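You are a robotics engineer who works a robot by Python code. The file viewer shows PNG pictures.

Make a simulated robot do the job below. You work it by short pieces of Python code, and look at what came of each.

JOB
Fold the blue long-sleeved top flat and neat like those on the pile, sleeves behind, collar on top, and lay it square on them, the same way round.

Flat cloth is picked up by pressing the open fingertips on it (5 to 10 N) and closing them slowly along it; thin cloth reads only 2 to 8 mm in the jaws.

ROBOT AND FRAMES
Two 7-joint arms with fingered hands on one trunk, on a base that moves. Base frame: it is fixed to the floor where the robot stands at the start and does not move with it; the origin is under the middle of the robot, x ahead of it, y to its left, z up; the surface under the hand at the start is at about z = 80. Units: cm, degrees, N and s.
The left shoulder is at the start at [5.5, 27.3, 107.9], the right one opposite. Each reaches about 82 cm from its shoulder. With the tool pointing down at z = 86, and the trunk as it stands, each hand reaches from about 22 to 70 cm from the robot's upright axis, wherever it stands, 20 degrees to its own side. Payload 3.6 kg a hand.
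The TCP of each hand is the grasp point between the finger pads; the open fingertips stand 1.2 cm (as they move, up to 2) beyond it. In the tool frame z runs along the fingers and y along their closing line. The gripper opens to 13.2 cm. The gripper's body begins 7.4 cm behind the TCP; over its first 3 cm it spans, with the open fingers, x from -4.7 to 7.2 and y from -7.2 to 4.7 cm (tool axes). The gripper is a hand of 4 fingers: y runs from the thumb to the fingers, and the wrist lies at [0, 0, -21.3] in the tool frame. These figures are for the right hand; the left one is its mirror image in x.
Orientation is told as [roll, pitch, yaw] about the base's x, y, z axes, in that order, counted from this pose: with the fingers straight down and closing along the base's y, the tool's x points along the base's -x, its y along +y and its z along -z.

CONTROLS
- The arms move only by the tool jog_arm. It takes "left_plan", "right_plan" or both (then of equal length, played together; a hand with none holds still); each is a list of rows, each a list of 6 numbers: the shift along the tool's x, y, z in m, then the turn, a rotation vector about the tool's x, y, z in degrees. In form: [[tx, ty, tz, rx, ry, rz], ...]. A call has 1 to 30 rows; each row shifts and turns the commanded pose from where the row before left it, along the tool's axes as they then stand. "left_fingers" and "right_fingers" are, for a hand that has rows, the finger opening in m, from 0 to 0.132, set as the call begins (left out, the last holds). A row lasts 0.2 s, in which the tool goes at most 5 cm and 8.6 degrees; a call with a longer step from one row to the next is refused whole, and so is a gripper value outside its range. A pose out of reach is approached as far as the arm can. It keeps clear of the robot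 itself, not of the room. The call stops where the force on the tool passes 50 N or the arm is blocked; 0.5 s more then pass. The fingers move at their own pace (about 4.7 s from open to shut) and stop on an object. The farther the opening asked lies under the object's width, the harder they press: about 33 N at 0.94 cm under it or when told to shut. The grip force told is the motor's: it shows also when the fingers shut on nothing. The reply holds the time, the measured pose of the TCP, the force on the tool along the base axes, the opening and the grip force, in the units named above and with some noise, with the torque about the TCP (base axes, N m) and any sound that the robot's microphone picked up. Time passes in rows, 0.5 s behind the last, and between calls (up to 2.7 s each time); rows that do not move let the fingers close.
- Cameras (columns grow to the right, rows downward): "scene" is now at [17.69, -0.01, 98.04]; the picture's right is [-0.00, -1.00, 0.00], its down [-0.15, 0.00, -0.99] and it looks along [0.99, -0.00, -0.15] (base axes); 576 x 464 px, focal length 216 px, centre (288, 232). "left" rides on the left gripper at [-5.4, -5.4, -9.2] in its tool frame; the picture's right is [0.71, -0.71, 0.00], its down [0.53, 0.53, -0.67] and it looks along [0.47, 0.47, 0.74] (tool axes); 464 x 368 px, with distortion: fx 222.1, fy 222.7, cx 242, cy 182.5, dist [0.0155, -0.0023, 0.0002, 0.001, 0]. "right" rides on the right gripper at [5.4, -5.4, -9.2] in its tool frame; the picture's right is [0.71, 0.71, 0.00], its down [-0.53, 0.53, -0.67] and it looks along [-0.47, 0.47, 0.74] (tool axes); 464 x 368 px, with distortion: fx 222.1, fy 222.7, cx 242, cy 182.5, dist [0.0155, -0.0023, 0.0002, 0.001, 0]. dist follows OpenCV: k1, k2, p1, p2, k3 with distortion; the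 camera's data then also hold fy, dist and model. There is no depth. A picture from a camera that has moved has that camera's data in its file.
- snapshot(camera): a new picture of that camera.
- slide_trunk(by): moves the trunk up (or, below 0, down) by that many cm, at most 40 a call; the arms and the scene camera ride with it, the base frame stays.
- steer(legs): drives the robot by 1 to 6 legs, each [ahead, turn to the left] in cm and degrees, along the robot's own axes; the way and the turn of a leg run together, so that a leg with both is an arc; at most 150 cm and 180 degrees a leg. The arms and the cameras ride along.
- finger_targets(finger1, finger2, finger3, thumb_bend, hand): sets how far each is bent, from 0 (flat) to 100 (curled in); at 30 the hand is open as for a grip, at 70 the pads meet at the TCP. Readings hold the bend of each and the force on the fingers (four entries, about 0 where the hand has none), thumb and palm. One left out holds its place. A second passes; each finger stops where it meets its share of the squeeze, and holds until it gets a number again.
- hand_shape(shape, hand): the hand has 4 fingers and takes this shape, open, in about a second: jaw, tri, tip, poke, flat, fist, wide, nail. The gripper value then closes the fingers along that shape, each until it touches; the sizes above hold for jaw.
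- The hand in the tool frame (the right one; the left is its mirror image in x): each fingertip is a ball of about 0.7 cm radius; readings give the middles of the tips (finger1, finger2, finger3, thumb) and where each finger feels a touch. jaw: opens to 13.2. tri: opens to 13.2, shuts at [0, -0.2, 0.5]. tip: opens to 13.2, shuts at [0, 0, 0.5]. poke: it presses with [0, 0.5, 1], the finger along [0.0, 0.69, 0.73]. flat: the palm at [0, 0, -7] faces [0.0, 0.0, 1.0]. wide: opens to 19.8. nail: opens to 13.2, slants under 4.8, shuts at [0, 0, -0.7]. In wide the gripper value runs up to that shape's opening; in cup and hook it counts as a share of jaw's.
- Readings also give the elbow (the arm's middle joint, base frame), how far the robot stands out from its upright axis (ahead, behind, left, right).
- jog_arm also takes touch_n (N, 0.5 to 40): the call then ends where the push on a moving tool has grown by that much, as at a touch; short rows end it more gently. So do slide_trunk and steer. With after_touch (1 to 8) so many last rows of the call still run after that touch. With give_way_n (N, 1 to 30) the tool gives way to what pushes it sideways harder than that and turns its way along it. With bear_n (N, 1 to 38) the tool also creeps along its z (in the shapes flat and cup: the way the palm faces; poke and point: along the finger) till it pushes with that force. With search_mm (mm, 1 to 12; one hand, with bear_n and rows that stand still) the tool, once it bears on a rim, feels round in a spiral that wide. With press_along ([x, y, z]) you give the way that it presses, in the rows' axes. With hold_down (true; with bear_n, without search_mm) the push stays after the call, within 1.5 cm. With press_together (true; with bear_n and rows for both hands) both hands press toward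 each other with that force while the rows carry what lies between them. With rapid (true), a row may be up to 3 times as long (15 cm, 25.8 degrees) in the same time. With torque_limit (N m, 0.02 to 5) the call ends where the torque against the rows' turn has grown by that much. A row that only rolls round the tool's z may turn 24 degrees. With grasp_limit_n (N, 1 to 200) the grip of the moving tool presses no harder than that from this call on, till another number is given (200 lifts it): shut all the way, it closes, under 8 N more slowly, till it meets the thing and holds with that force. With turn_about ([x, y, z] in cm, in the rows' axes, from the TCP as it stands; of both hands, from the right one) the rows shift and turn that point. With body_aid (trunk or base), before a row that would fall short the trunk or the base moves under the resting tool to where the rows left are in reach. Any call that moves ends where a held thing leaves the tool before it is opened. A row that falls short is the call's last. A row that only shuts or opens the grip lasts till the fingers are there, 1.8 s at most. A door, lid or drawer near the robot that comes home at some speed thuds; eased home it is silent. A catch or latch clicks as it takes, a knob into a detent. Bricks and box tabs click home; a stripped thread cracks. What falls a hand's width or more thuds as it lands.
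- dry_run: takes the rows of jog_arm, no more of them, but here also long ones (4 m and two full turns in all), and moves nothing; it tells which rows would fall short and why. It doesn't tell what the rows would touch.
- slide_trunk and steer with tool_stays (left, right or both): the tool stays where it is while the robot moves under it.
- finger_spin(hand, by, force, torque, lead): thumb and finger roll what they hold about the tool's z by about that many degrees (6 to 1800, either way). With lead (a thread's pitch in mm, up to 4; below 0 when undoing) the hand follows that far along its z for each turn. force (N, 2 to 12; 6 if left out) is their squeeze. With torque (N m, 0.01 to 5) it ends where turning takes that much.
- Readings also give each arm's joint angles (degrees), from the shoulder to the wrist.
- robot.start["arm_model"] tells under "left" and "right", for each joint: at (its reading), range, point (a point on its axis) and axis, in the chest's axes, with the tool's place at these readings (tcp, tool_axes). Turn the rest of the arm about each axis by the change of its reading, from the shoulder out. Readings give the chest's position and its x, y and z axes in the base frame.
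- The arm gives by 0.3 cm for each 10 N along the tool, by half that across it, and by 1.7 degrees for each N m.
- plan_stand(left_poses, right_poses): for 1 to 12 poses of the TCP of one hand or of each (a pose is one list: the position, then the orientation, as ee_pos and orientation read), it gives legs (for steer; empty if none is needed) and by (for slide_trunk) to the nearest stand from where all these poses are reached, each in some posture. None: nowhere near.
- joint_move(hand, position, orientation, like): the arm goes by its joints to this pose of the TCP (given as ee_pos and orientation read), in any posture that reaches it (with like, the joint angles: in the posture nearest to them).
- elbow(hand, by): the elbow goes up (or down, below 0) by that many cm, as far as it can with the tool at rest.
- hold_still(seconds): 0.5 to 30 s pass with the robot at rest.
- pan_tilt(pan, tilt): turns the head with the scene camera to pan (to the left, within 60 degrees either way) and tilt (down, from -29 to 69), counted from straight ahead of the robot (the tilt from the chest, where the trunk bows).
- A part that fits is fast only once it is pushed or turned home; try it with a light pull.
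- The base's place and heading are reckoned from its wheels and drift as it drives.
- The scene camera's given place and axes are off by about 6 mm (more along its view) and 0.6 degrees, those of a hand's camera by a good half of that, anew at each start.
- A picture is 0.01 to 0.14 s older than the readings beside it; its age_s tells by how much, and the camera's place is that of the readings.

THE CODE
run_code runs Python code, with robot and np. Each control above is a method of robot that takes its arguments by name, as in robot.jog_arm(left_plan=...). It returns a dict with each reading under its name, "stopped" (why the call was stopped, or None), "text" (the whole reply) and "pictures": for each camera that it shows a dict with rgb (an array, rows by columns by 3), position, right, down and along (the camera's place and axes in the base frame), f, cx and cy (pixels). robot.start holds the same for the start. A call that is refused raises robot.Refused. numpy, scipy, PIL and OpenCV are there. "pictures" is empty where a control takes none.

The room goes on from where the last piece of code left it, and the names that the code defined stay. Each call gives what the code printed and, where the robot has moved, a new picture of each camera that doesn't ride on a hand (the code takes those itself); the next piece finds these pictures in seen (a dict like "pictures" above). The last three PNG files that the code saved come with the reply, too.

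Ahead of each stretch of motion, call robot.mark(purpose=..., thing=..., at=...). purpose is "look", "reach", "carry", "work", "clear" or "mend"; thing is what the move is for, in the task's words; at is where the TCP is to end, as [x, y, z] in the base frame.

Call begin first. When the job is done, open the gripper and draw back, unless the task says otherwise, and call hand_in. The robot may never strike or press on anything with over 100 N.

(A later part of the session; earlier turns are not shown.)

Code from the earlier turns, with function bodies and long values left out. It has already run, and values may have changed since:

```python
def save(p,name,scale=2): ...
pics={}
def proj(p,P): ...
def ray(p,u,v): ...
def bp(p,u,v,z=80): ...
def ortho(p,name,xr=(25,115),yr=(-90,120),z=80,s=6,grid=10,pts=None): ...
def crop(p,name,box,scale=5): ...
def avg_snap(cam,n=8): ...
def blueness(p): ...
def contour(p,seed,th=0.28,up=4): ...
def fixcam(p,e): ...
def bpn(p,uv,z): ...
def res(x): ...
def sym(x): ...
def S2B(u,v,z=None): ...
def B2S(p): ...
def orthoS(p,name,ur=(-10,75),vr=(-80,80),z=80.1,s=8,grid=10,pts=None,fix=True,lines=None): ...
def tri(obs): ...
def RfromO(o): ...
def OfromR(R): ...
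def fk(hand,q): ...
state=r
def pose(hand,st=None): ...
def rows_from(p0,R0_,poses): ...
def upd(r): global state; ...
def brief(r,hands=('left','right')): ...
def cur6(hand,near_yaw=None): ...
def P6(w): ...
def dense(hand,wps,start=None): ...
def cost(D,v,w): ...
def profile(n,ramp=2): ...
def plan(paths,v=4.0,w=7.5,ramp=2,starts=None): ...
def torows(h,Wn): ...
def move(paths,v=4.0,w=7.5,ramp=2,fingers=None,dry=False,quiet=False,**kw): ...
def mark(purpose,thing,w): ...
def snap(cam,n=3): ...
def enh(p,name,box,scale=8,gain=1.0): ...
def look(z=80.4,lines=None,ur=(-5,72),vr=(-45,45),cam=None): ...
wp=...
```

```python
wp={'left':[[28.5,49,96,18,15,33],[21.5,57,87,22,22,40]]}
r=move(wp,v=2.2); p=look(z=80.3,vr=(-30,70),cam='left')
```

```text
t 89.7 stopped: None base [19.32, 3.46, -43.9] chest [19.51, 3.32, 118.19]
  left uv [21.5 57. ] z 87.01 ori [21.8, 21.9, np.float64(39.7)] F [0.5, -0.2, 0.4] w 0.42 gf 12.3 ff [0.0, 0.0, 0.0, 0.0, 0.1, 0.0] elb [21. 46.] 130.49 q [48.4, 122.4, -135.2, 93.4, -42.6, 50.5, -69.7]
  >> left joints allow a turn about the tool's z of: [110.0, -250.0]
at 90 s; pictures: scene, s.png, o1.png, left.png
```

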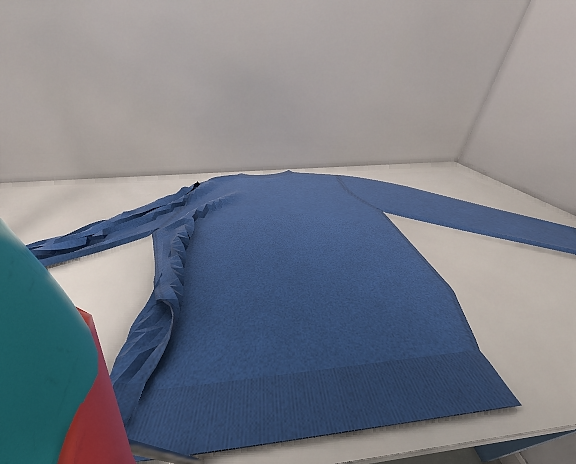

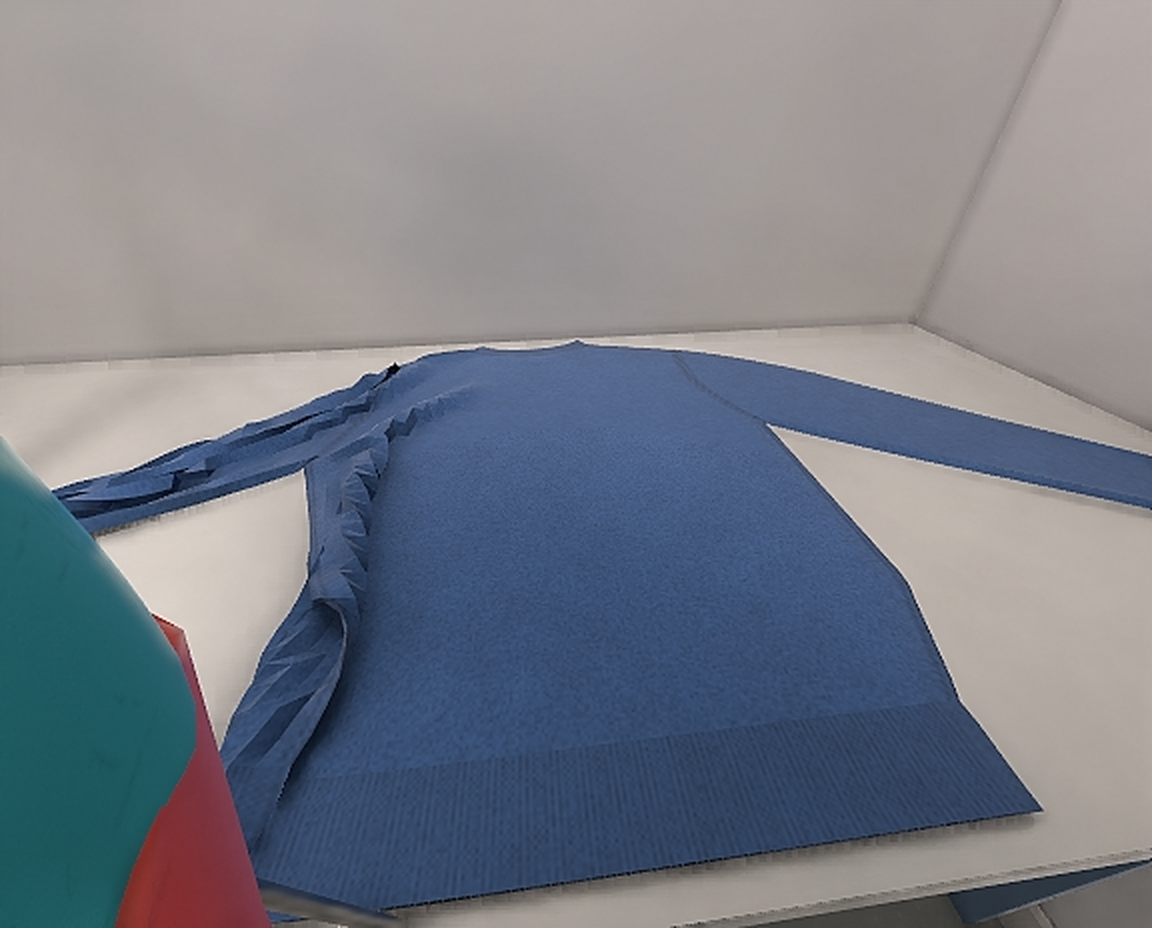

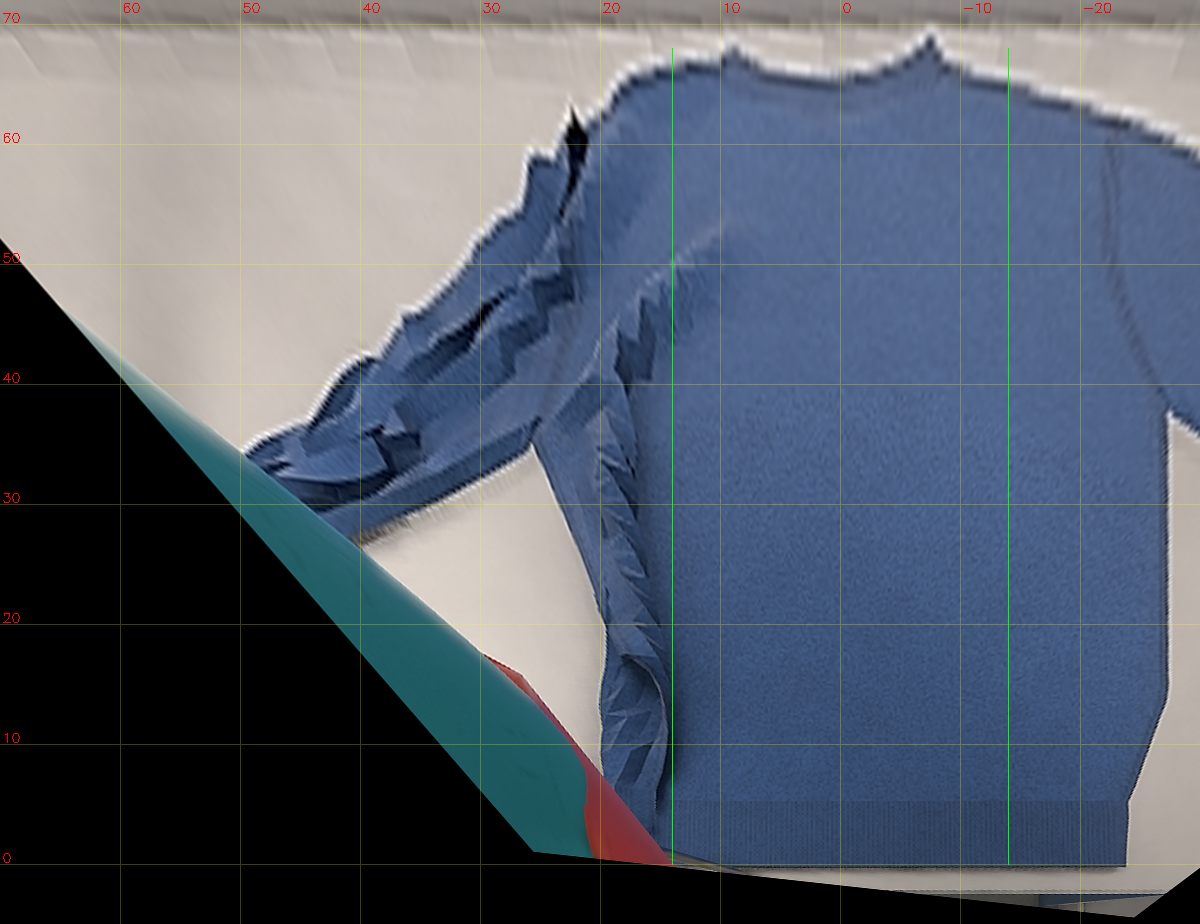

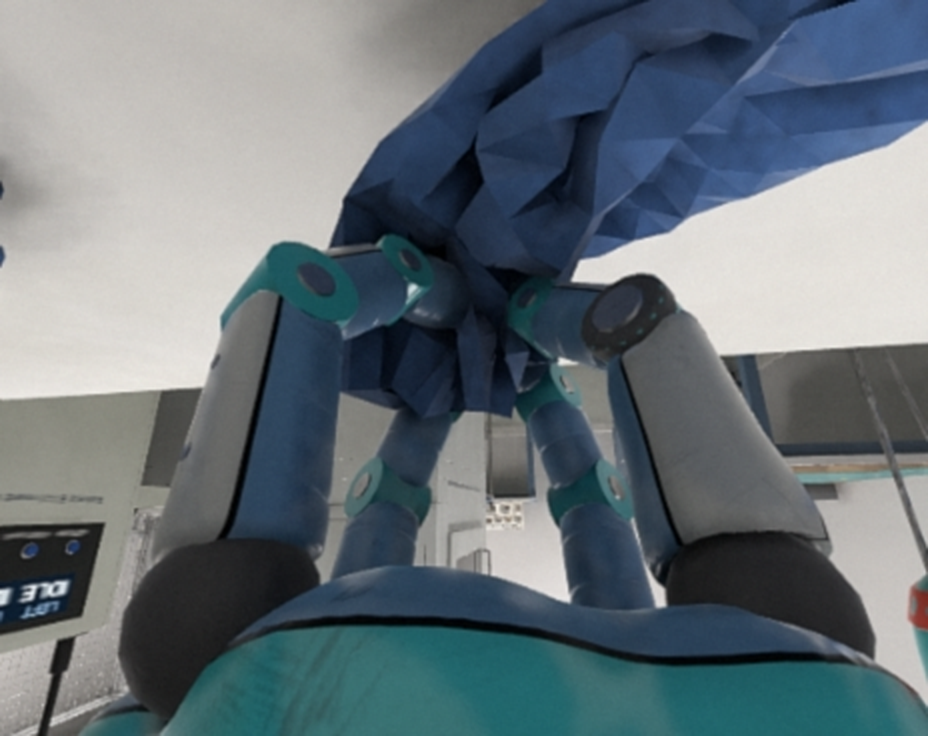

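```python
wp={'left':[[27,60.5,85.5,18,15,35],[32,63,83.6,12,8,28]]}
if move(wp,v=1.8,dry=True):
    r=move(wp,v=1.8); p=look(z=80.3,vr=(-30,70))
```

```text
9 rows: every row is in reach
t 92.4 stopped: None base [19.32, 3.46, -43.9] chest [19.52, 3.31, 118.18]
  left uv [32. 63.] z 83.51 ori [12.2, 8.2, np.float64(28.1)] F [0.0, -0.4, 0.1] w 0.42 gf 11.8 ff [0.0, 0.0, 0.0, 0.0, 0.1, 0.0] elb [26. 44.] 125.62 q [33.8, 108.3, -133.2, 72.7, -6.7, 39.9, -103.8]
  >> left joints allow a turn about the tool's z of: [70.0, -270.0]
at 92 s; pictures: scene, s.png, o1.png
```

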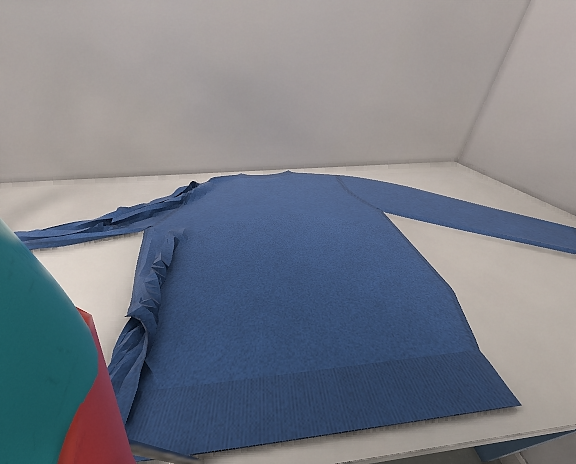

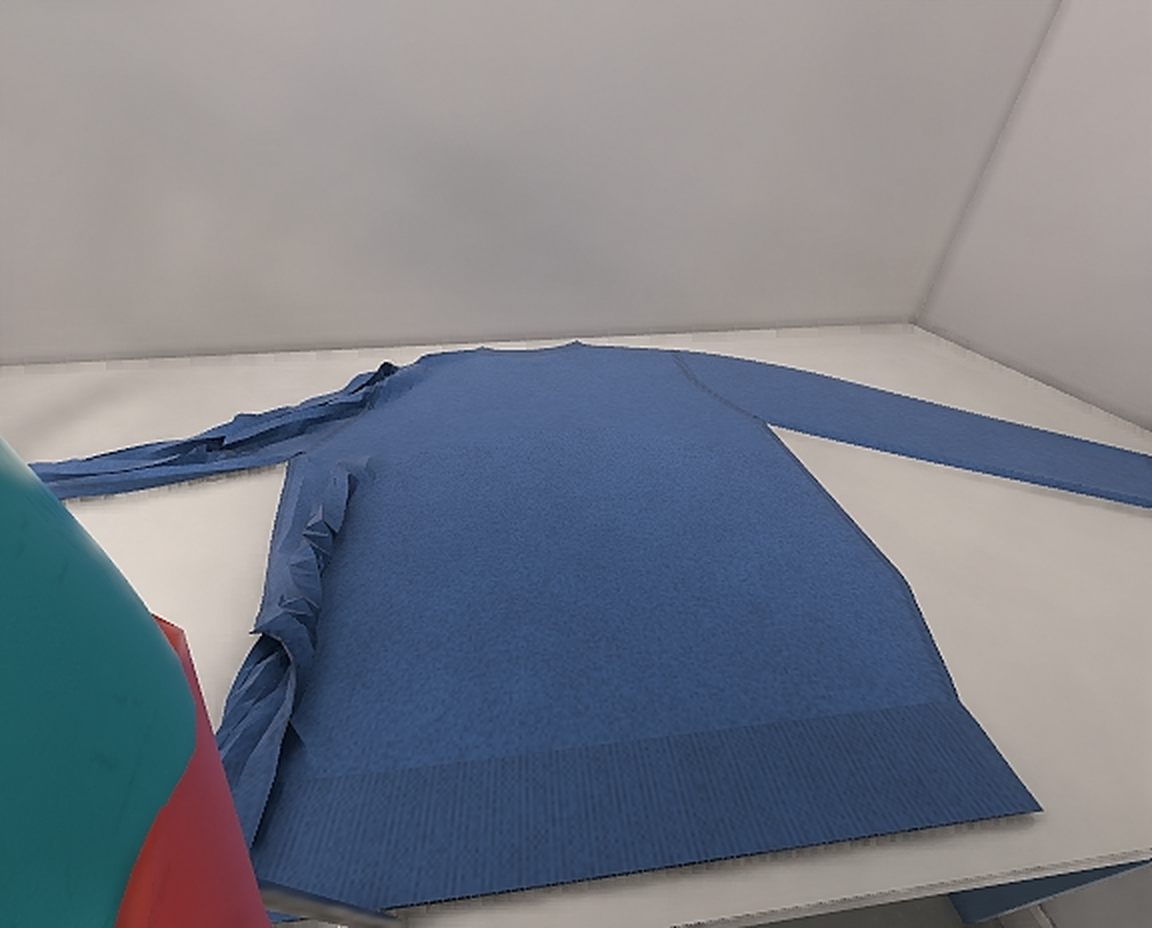

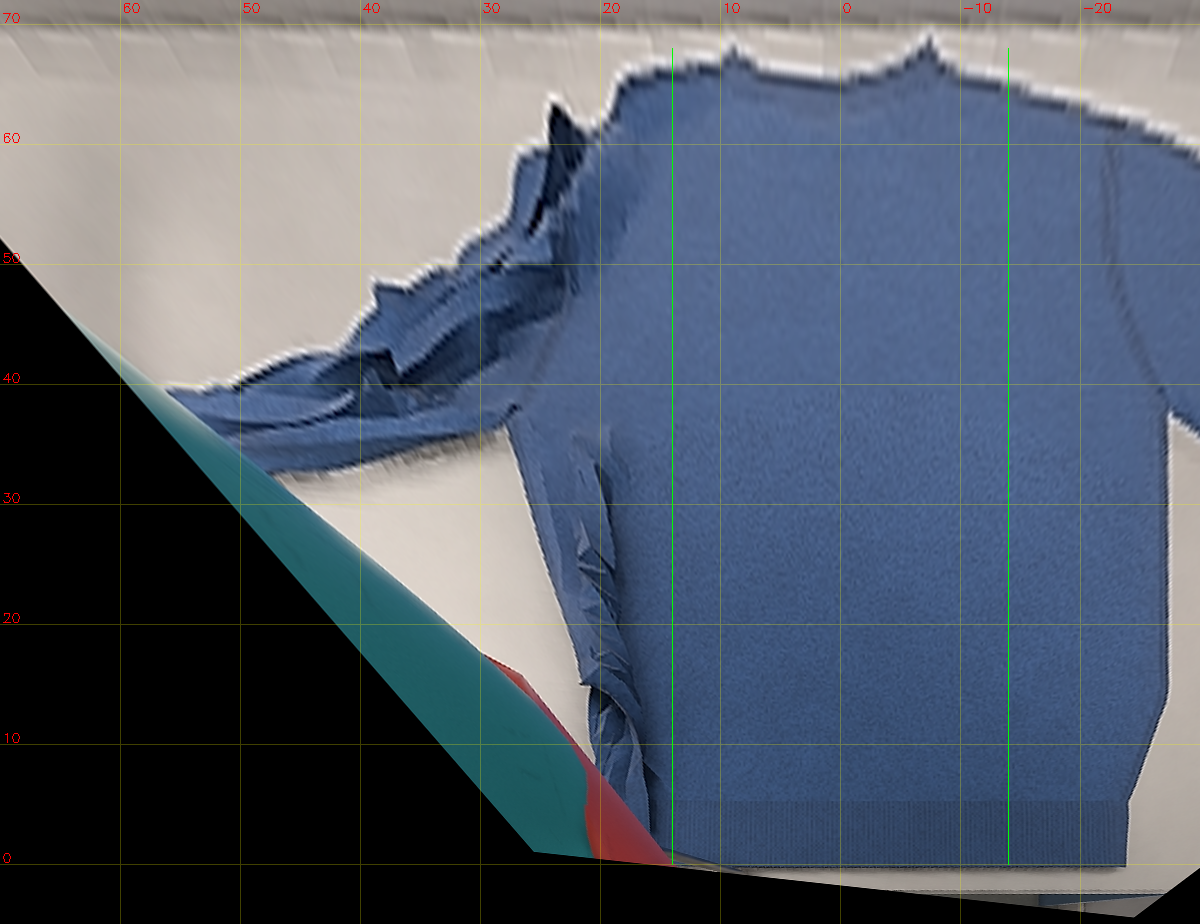

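```python
mark('clear','left sleeve cuff',[34,60,92])
r=upd(robot.jog_arm(left_plan=[[0,0,0,0,0,0]]*9,left_fingers=0.07))
r=move({'left':[[33,61.5,91,8,5,26]]},v=2.5,quiet=True)
save(snap('left'),'c1.png')
mark('reach','root of the left sleeve',[52,30,99])
wp={'left':[[42,47,98,0,0,20],[52,31,99,0,0,10]]}
if move(wp,dry=True):
    r=move(wp)
    p=snap('left',6); save(p,'left.png'); orthoS(p,'o2.png',ur=(20,70),vr=(0,70),s=16,z=80.8,grid=5); pics['E']=p
    ps=snap('scene'); save(ps,'s.png')
```

```text
12 rows: every row is in reach
t 99.6 stopped: None base [19.32, 3.46, -43.9] chest [19.54, 3.31, 118.18]
  left uv [51.9 31. ] z 99.0 ori [0.1, 0.2, np.float64(10.1)] F [0.1, 0.3, 0.0] w 7.0 gf 0.1 ff [0.0, 0.0, 0.0, 0.0, 0.0, 0.0] elb [27. 42.] 129.2 q [18.6, 112.8, -43.8, 82.5, -62.6, 70.0, -51.4]
  >> left joints allow a turn about the tool's z of: [120.0, -220.0]
at 100 s; pictures: scene, left.png, o2.png, s.png
```

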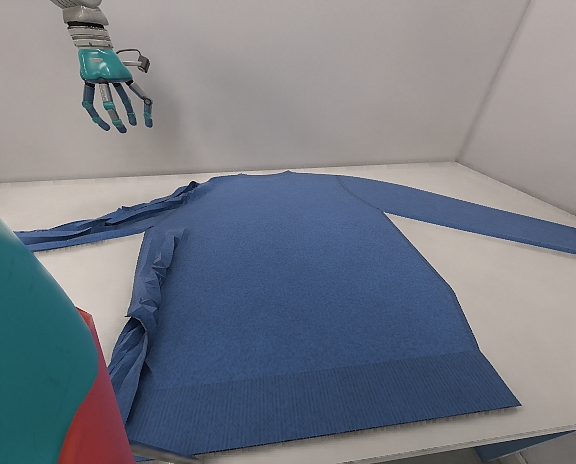

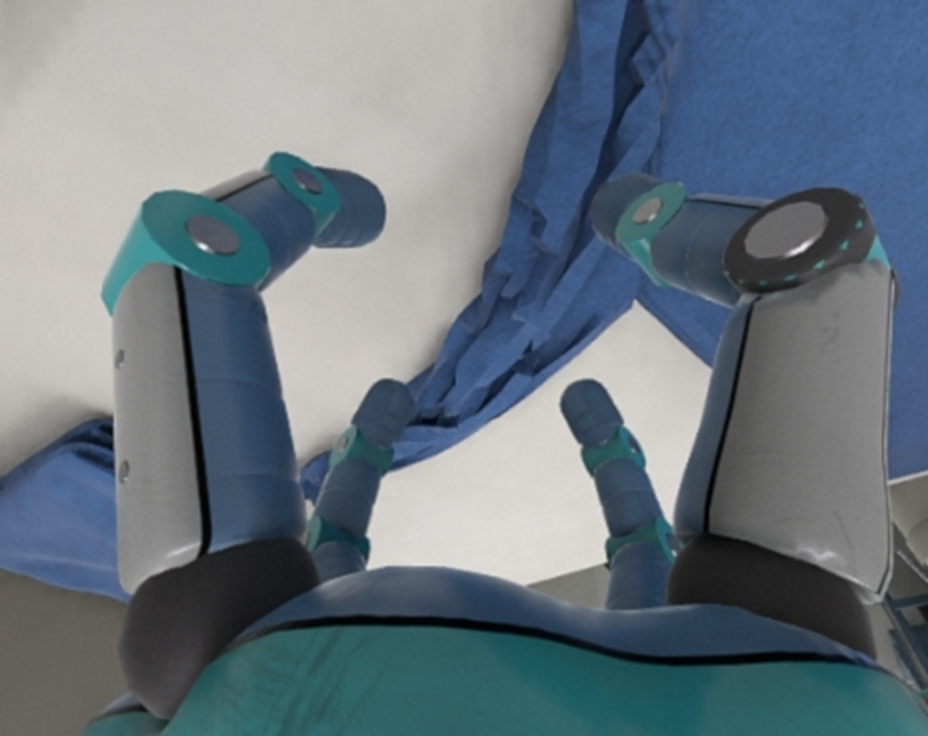

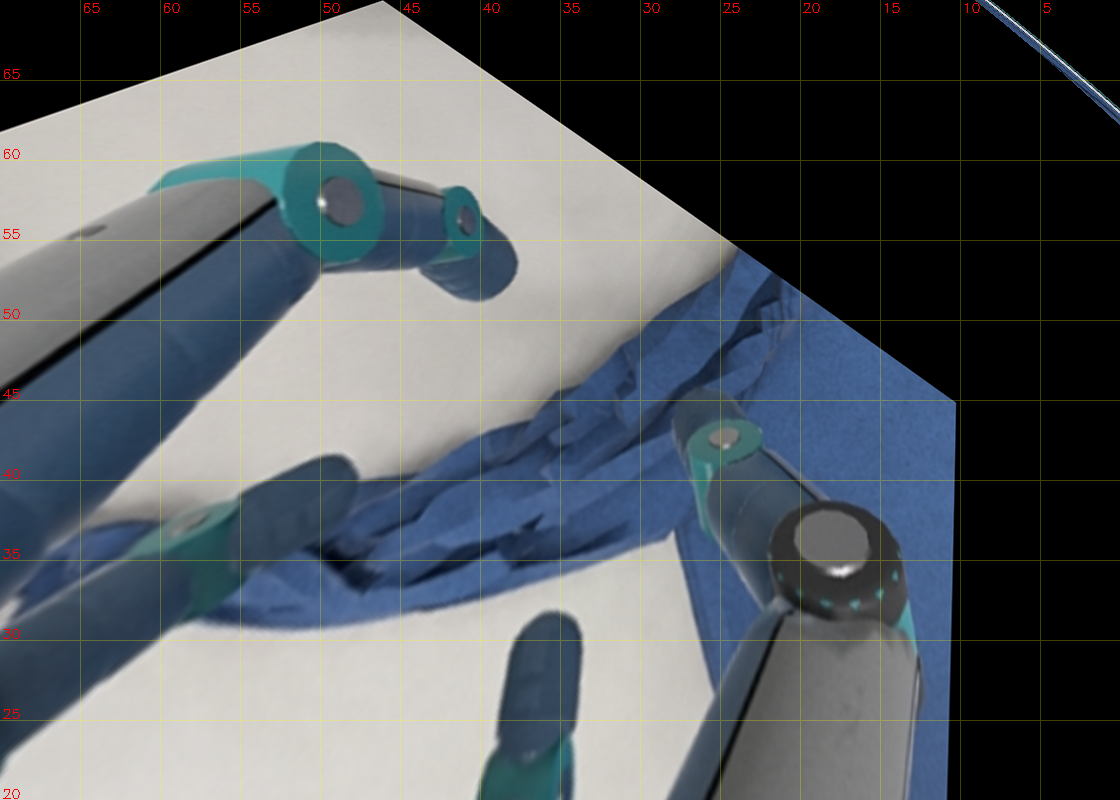

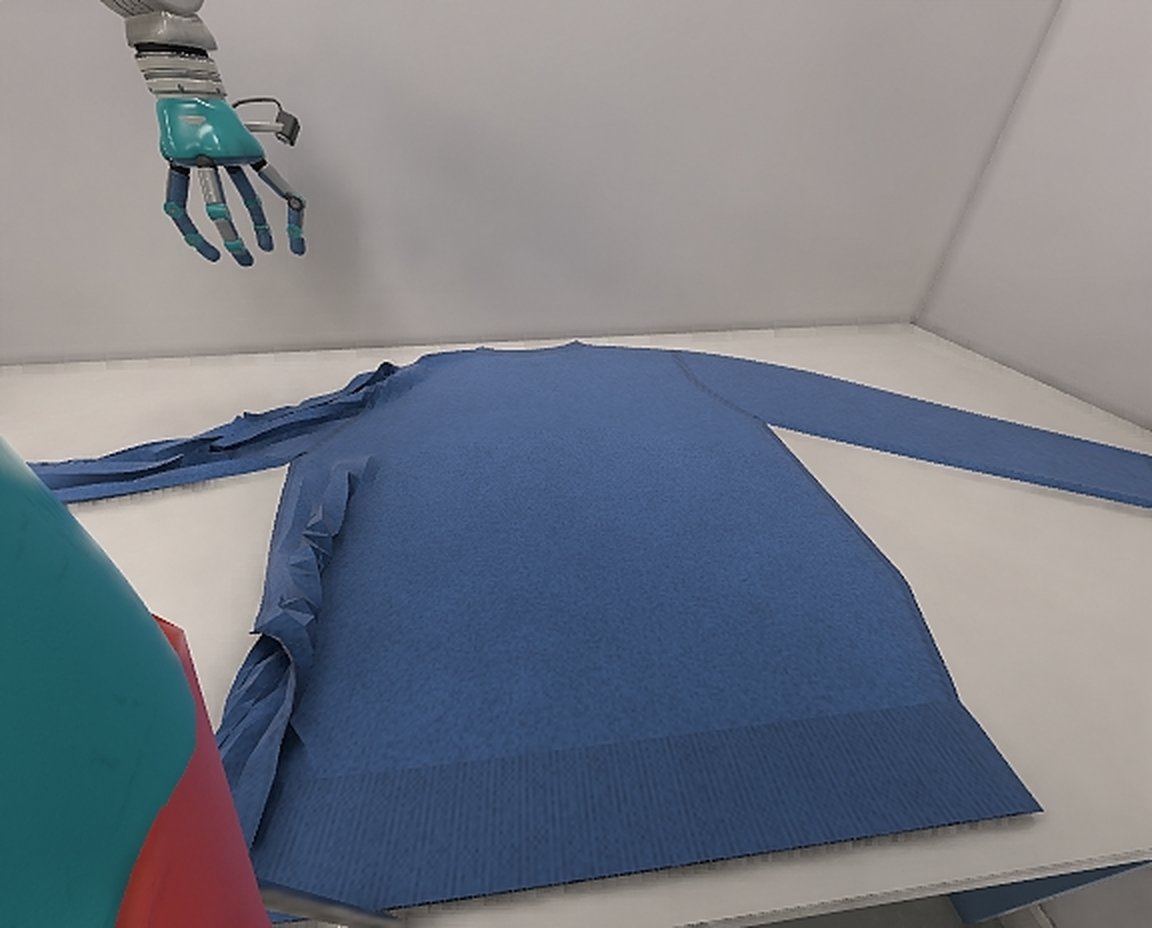

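```python
def pinch(tg,z0=83.4,n=5,lim=12,touch=3.5,rows=12):
    # tg: {hand:[u,v,yaw]} ; go down, press, close
    if z0: move({h:[[t[0],t[1],z0,0,0,t[2]]] for h,t in tg.items()},v=2.5,ramp=1,quiet=True)
    r=upd(robot.jog_arm(**{h+'_plan':[[0,0,0.003,0,0,0]]*12 for h in tg},touch_n=touch))
    print('touch',[(h,r[h+'_ee_pos'][2],r[h+'_contact_force']) for h in tg],r['stopped'])
    a={h+'_plan':[[0,0,0,0,0,0]]*rows for h in tg}; a.update({h+'_fingers':0.0 for h in tg})
    r=upd(robot.jog_arm(**a,bear_n=n,grasp_limit_n=lim)); brief(r,tuple(tg))
    for h in tg: print(r[h+'_fingertips'],r[h+'_bend'])
    return r
mark('reach','root of the left sleeve',[43.6,36.8,81])
r=move({'left':[[45,36,90,0,0,-4],[43.8,36.9,86,0,0,-8]]},v=3,fingers={'left':5.0})
p=snap('left'); save(p,'left.png')
def tips(h):
    P,R=pose(h); return [B2S(P+R@np.array(t)) for t in state[h+'_fingertips']]
orthoS(p,'o2.png',ur=(28,58),vr=(20,55),s=28,z=81,grid=5,pts=tips('left'))
```

```text
t 101.6 stopped: None base [19.32, 3.46, -43.9] chest [19.52, 3.31, 118.18]
  left uv [43.9 36.8] z 85.91 ori [0.0, -0.4, np.float64(-8.1)] F [0.1, 0.2, 0.1] w 4.85 gf 0.0 ff [0.0, 0.0, 0.1, 0.0, 0.1, 0.1] elb [26. 42.] 129.4 q [8.6, 115.3, -63.6, 97.8, -58.0, 36.6, -73.2]
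  >> left joints allow a turn about the tool's z of: [100.0, -310.0]
at 102 s; pictures: scene, left.png, o2.png
```

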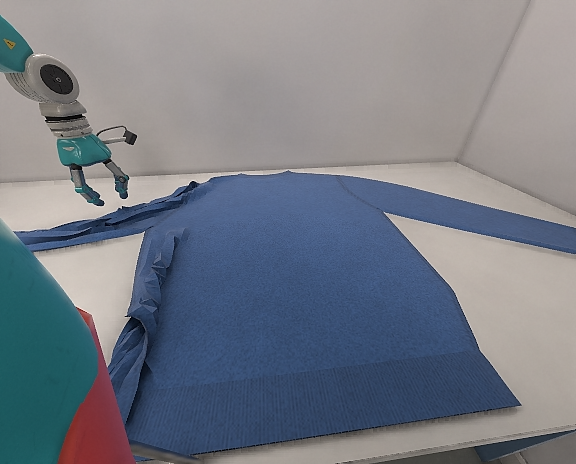

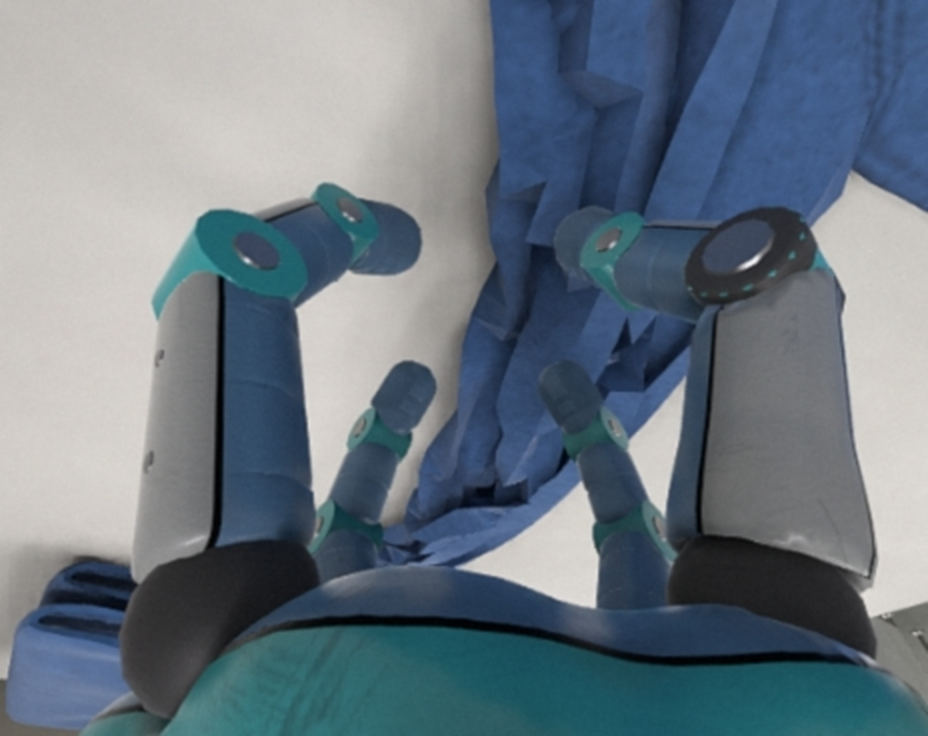

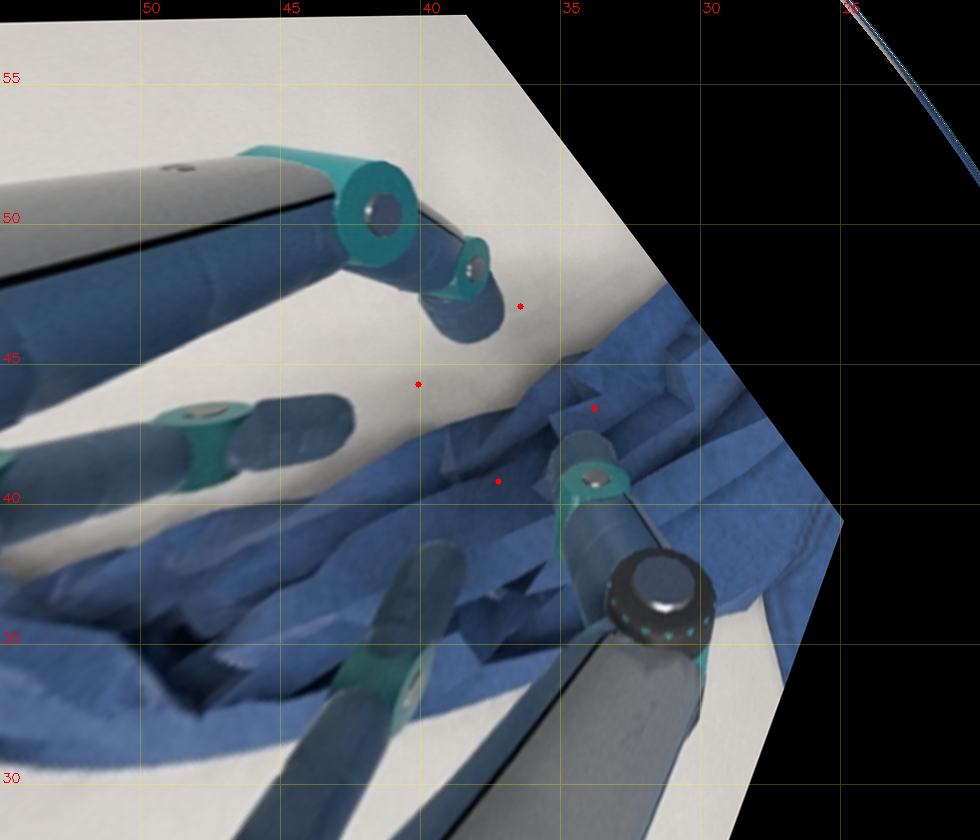

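```python
r=pinch({'left':[43.6,36.8,-8]},z0=83.2)
save(snap('left'),'c1.png')
mark('work','fold the left side of the top in',[48,-9,85])
r=move({'left':[[45,37.3,84,0,0,-8],[48.5,38,87,0,0,-8]]},v=1.6)
p=look(z=80.4,vr=(-30,70),cam=None)
```

```text
touch [('left', 81.58, [-0.5, 0.2, 2.0])] stopped in row 8 (left hand): the force on the tool changed by as much as was asked; the commanded pose now lies on the row's line, as far along as the tool got
t 109.5 stopped: None base [19.32, 3.46, -43.9] chest [19.49, 3.3, 118.18]
  left uv [43.7 36.8] z 81.6 ori [0.0, 0.0, np.float64(-8.1)] F [0.7, 0.7, 4.6] w 0.0 gf 12.2 ff [0.0, 0.0, 0.0, 0.0, 0.1, 0.0] elb [27. 43.] 125.8 q [7.4, 108.4, -63.5, 94.3, -63.6, 35.1, -70.0]
  >> left joints allow a turn about the tool's z of: [100.0, -240.0]
[[-0.62, 0.03, 0.71], [0.05, 0.51, 0.89], [0.85, 0.01, 0.55], [0.02, -0.85, 0.54]] [70.0, 68.0, 68.0, 69.0]
t 111.3 stopped: None base [19.32, 3.46, -43.9] chest [19.53, 3.31, 118.18]
  left uv [48.5 38. ] z 86.68 ori [-0.1, 0.2, np.float64(-8.1)] F [-0.1, 0.1, -0.4] w 0.0 gf 11.7 ff [0.0, 0.1, 0.0, 0.1, 0.0, 0.1] elb [27. 43.] 126.81 q [10.6, 110.0, -60.4, 84.2, -55.1, 46.5, -80.3]
  >> left joints allow a turn about the tool's z of: [90.0, -250.0]
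at 112 s; pictures: scene, c1.png, s.png, o1.png
```

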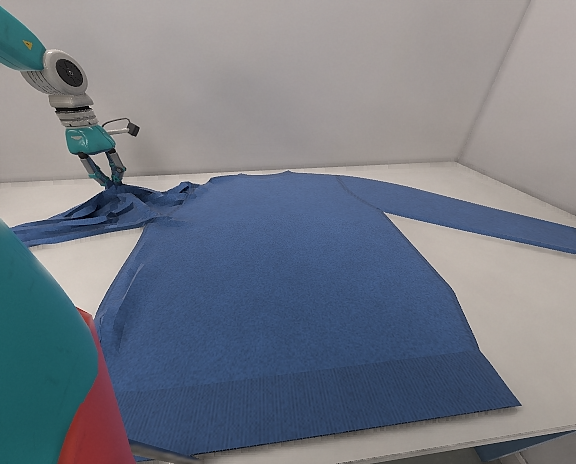

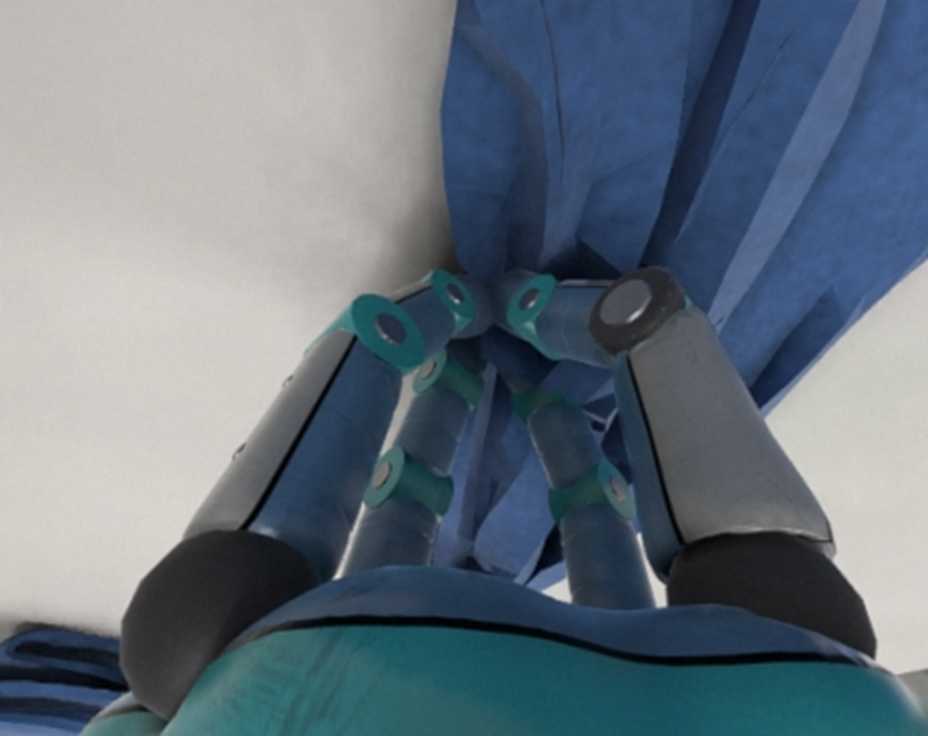

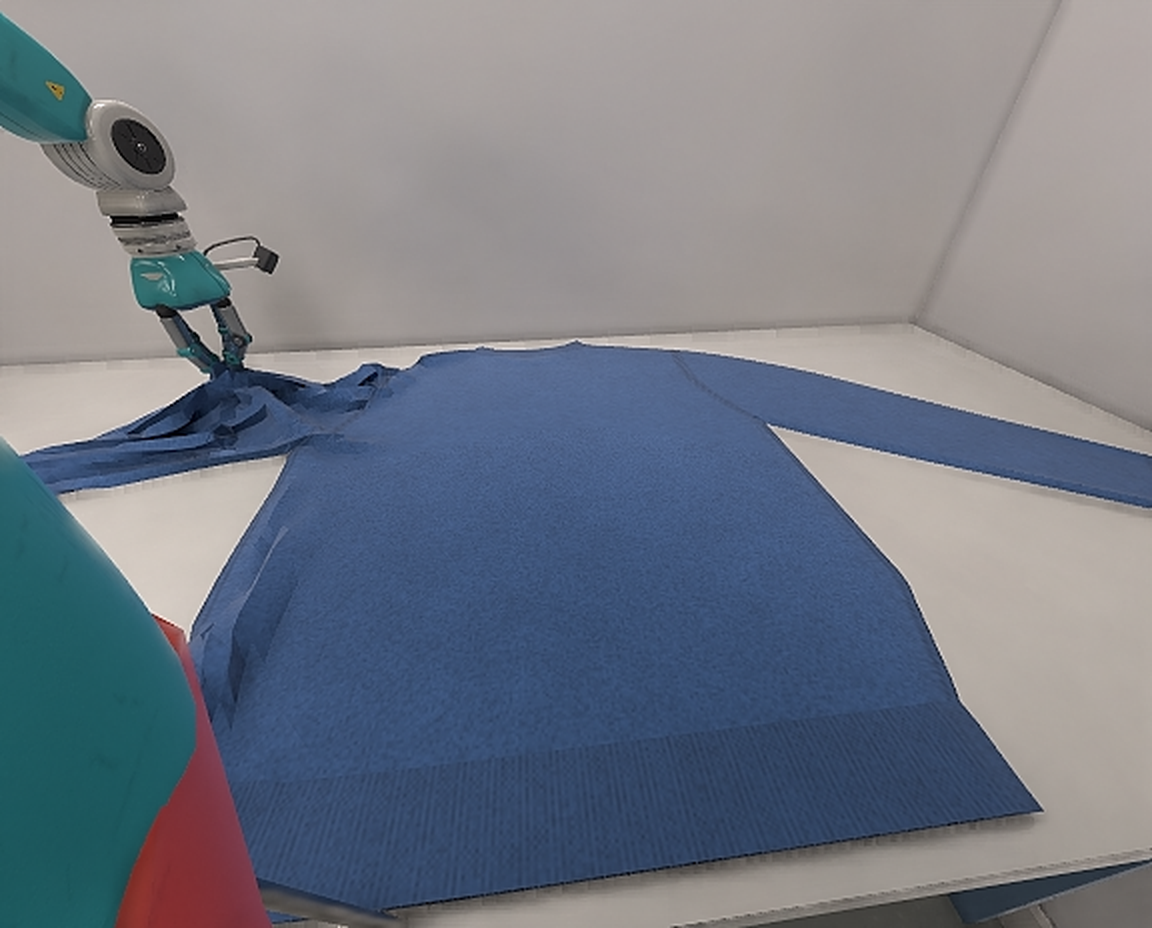

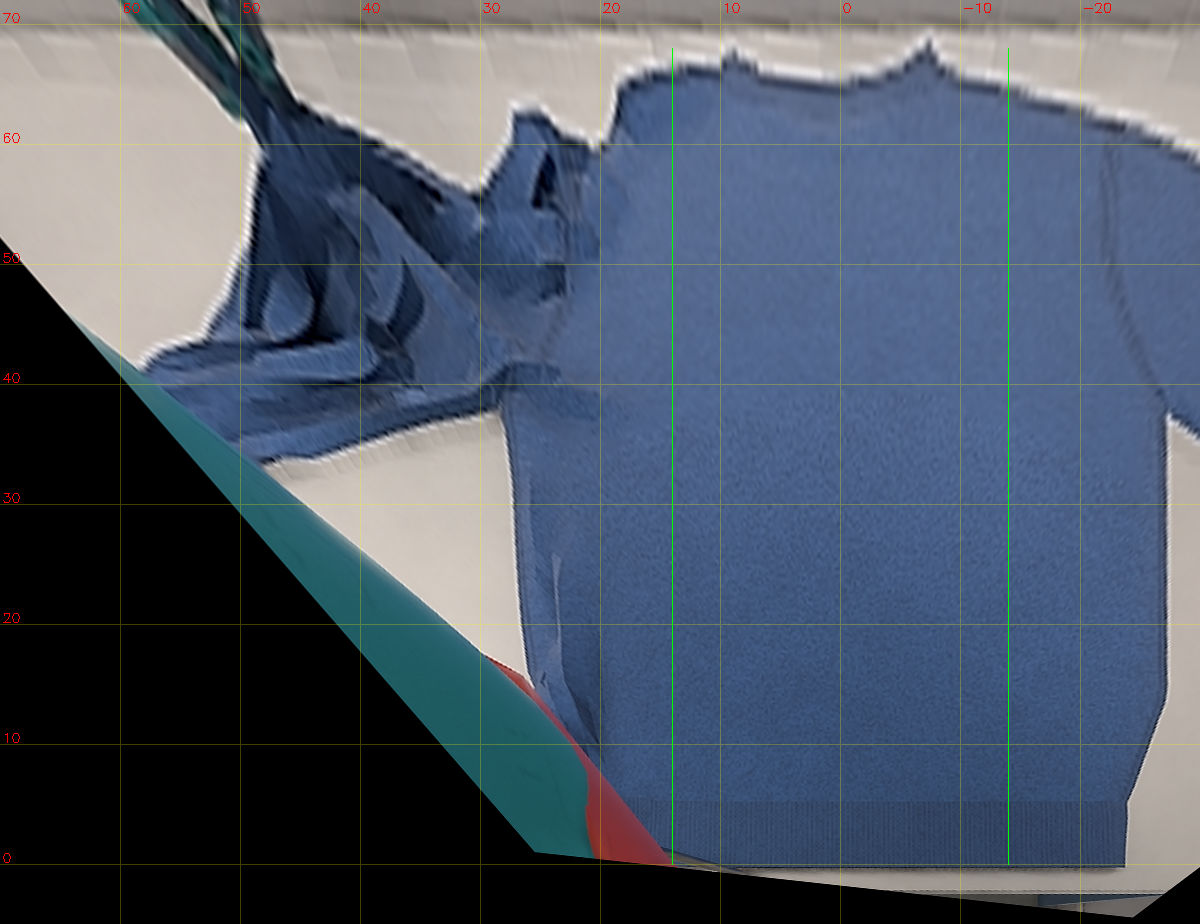

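```python
r=move({'left':[[46.5,41.5,86,0,0,-8]]},v=1.2)
p=look(z=80.4,vr=(-30,70)); crop(p,'c1.png',(70,150,270,250),6)
```

```text
t 113.9 stopped: None base [19.32, 3.46, -43.9] chest [19.53, 3.3, 118.18]
  left uv [46.4 41.4] z 86.07 ori [-0.1, 0.2, np.float64(-7.6)] F [0.1, -1.1, -0.5] w 0.0 gf 12.0 ff [0.0, 0.0, 0.1, 0.0, 0.0, 0.0] elb [26. 43.] 128.1 q [6.6, 112.9, -64.8, 85.8, -46.6, 40.7, -88.3]
  >> left joints allow a turn about the tool's z of: [80.0, -260.0]
at 114 s; pictures: scene, s.png, o1.png, c1.png
```

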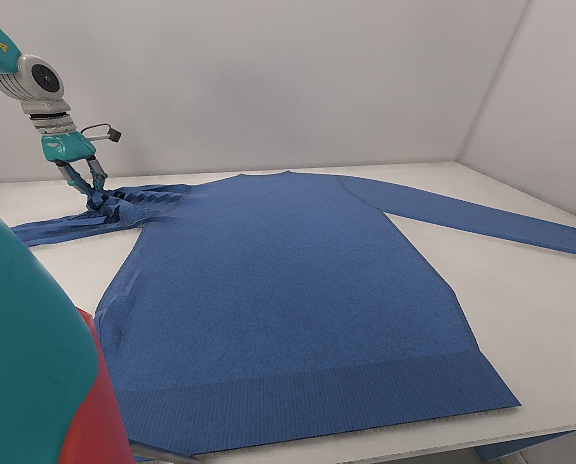

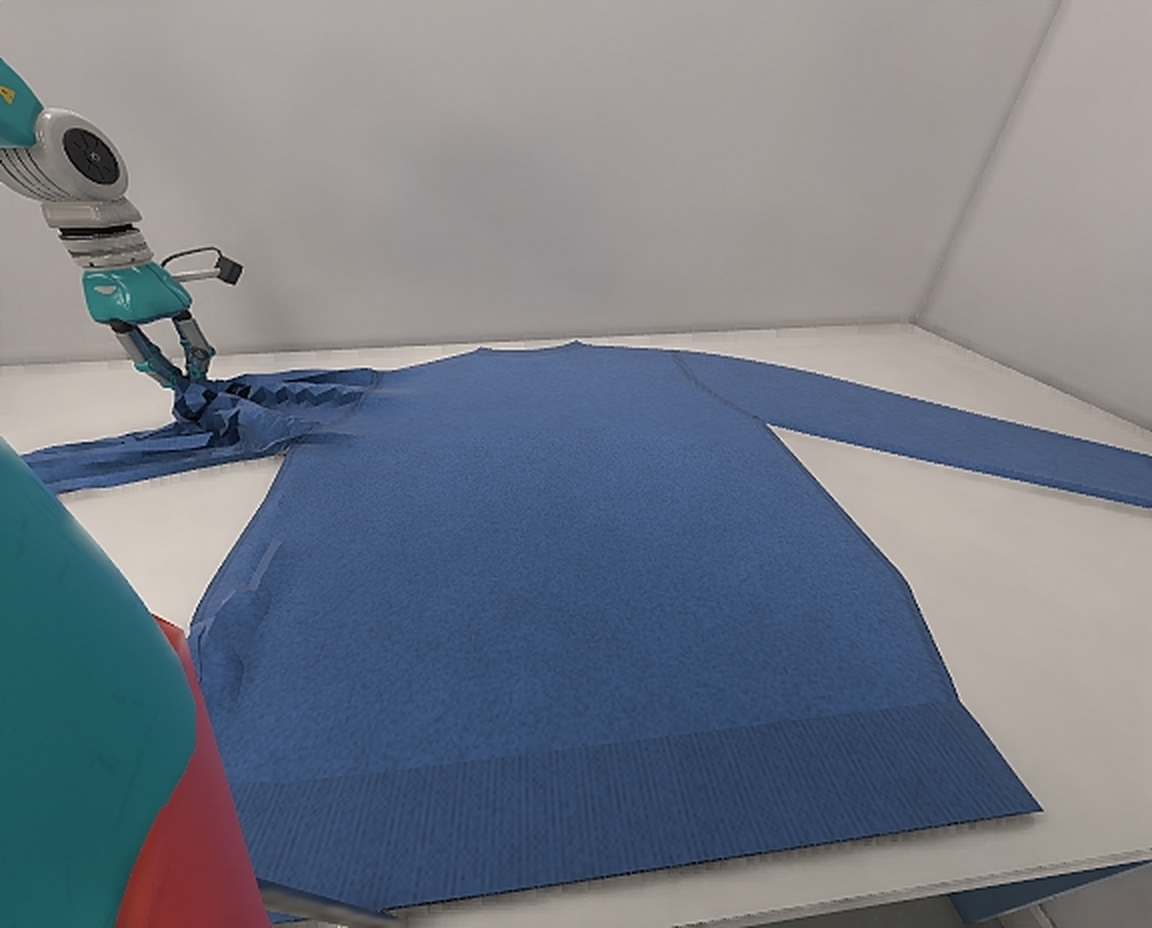

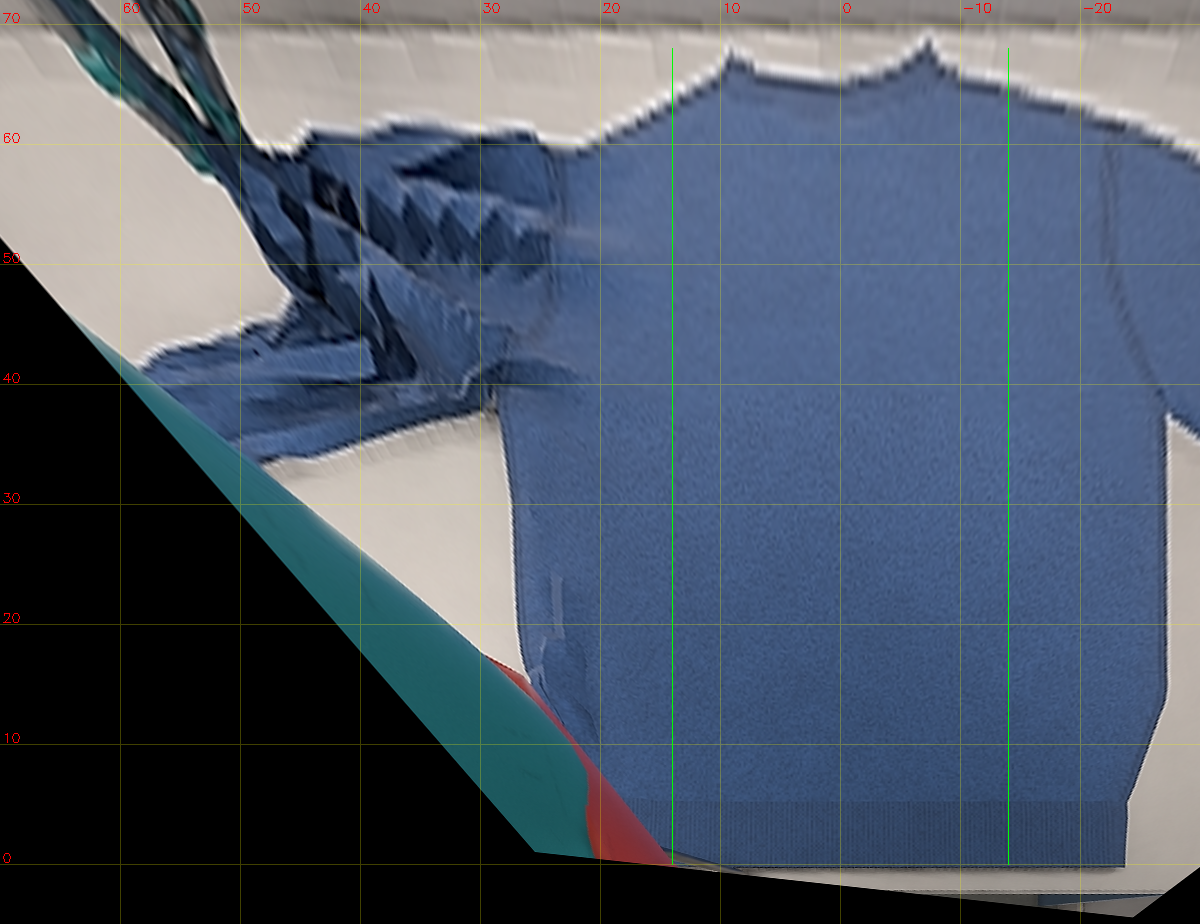

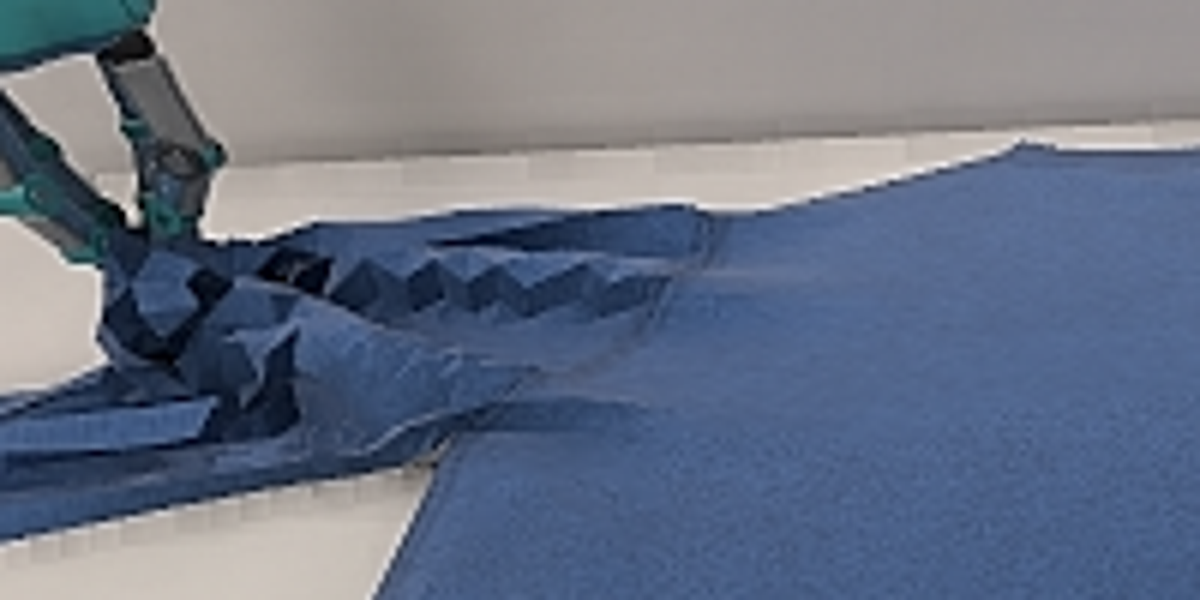

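```python
wp={'left':[[47.3,36.5,94,0,0,-12],[47.8,27,102.5,0,0,-20],[48,14.3,105.5,0,0,-30],[48,2,102.5,0,0,-40],[47.8,-6.5,94,0,-3,-46]]}
if move(wp,v=2.4,dry=True):
    r=move(wp,v=2.4); p=look(z=80.5)
```

```text
28 rows: every row is in reach
t 120.2 stopped: None base [19.32, 3.46, -43.9] chest [19.55, 3.29, 118.23]
  left uv [47.7 -6.5] z 93.88 ori [0.4, -3.2, np.float64(-46.1)] F [0.1, 0.4, -0.2] w 0.0 gf 11.8 ff [0.0, 0.1, 0.0, 0.0, 0.0, 0.0] elb [35. 21.] 113.51 q [58.0, 58.6, -46.4, 74.9, -104.9, 92.2, -64.8]
  >> left joints allow a turn about the tool's z of: [100.0, -250.0]
at 121 s; pictures: scene, s.png, o1.png
```

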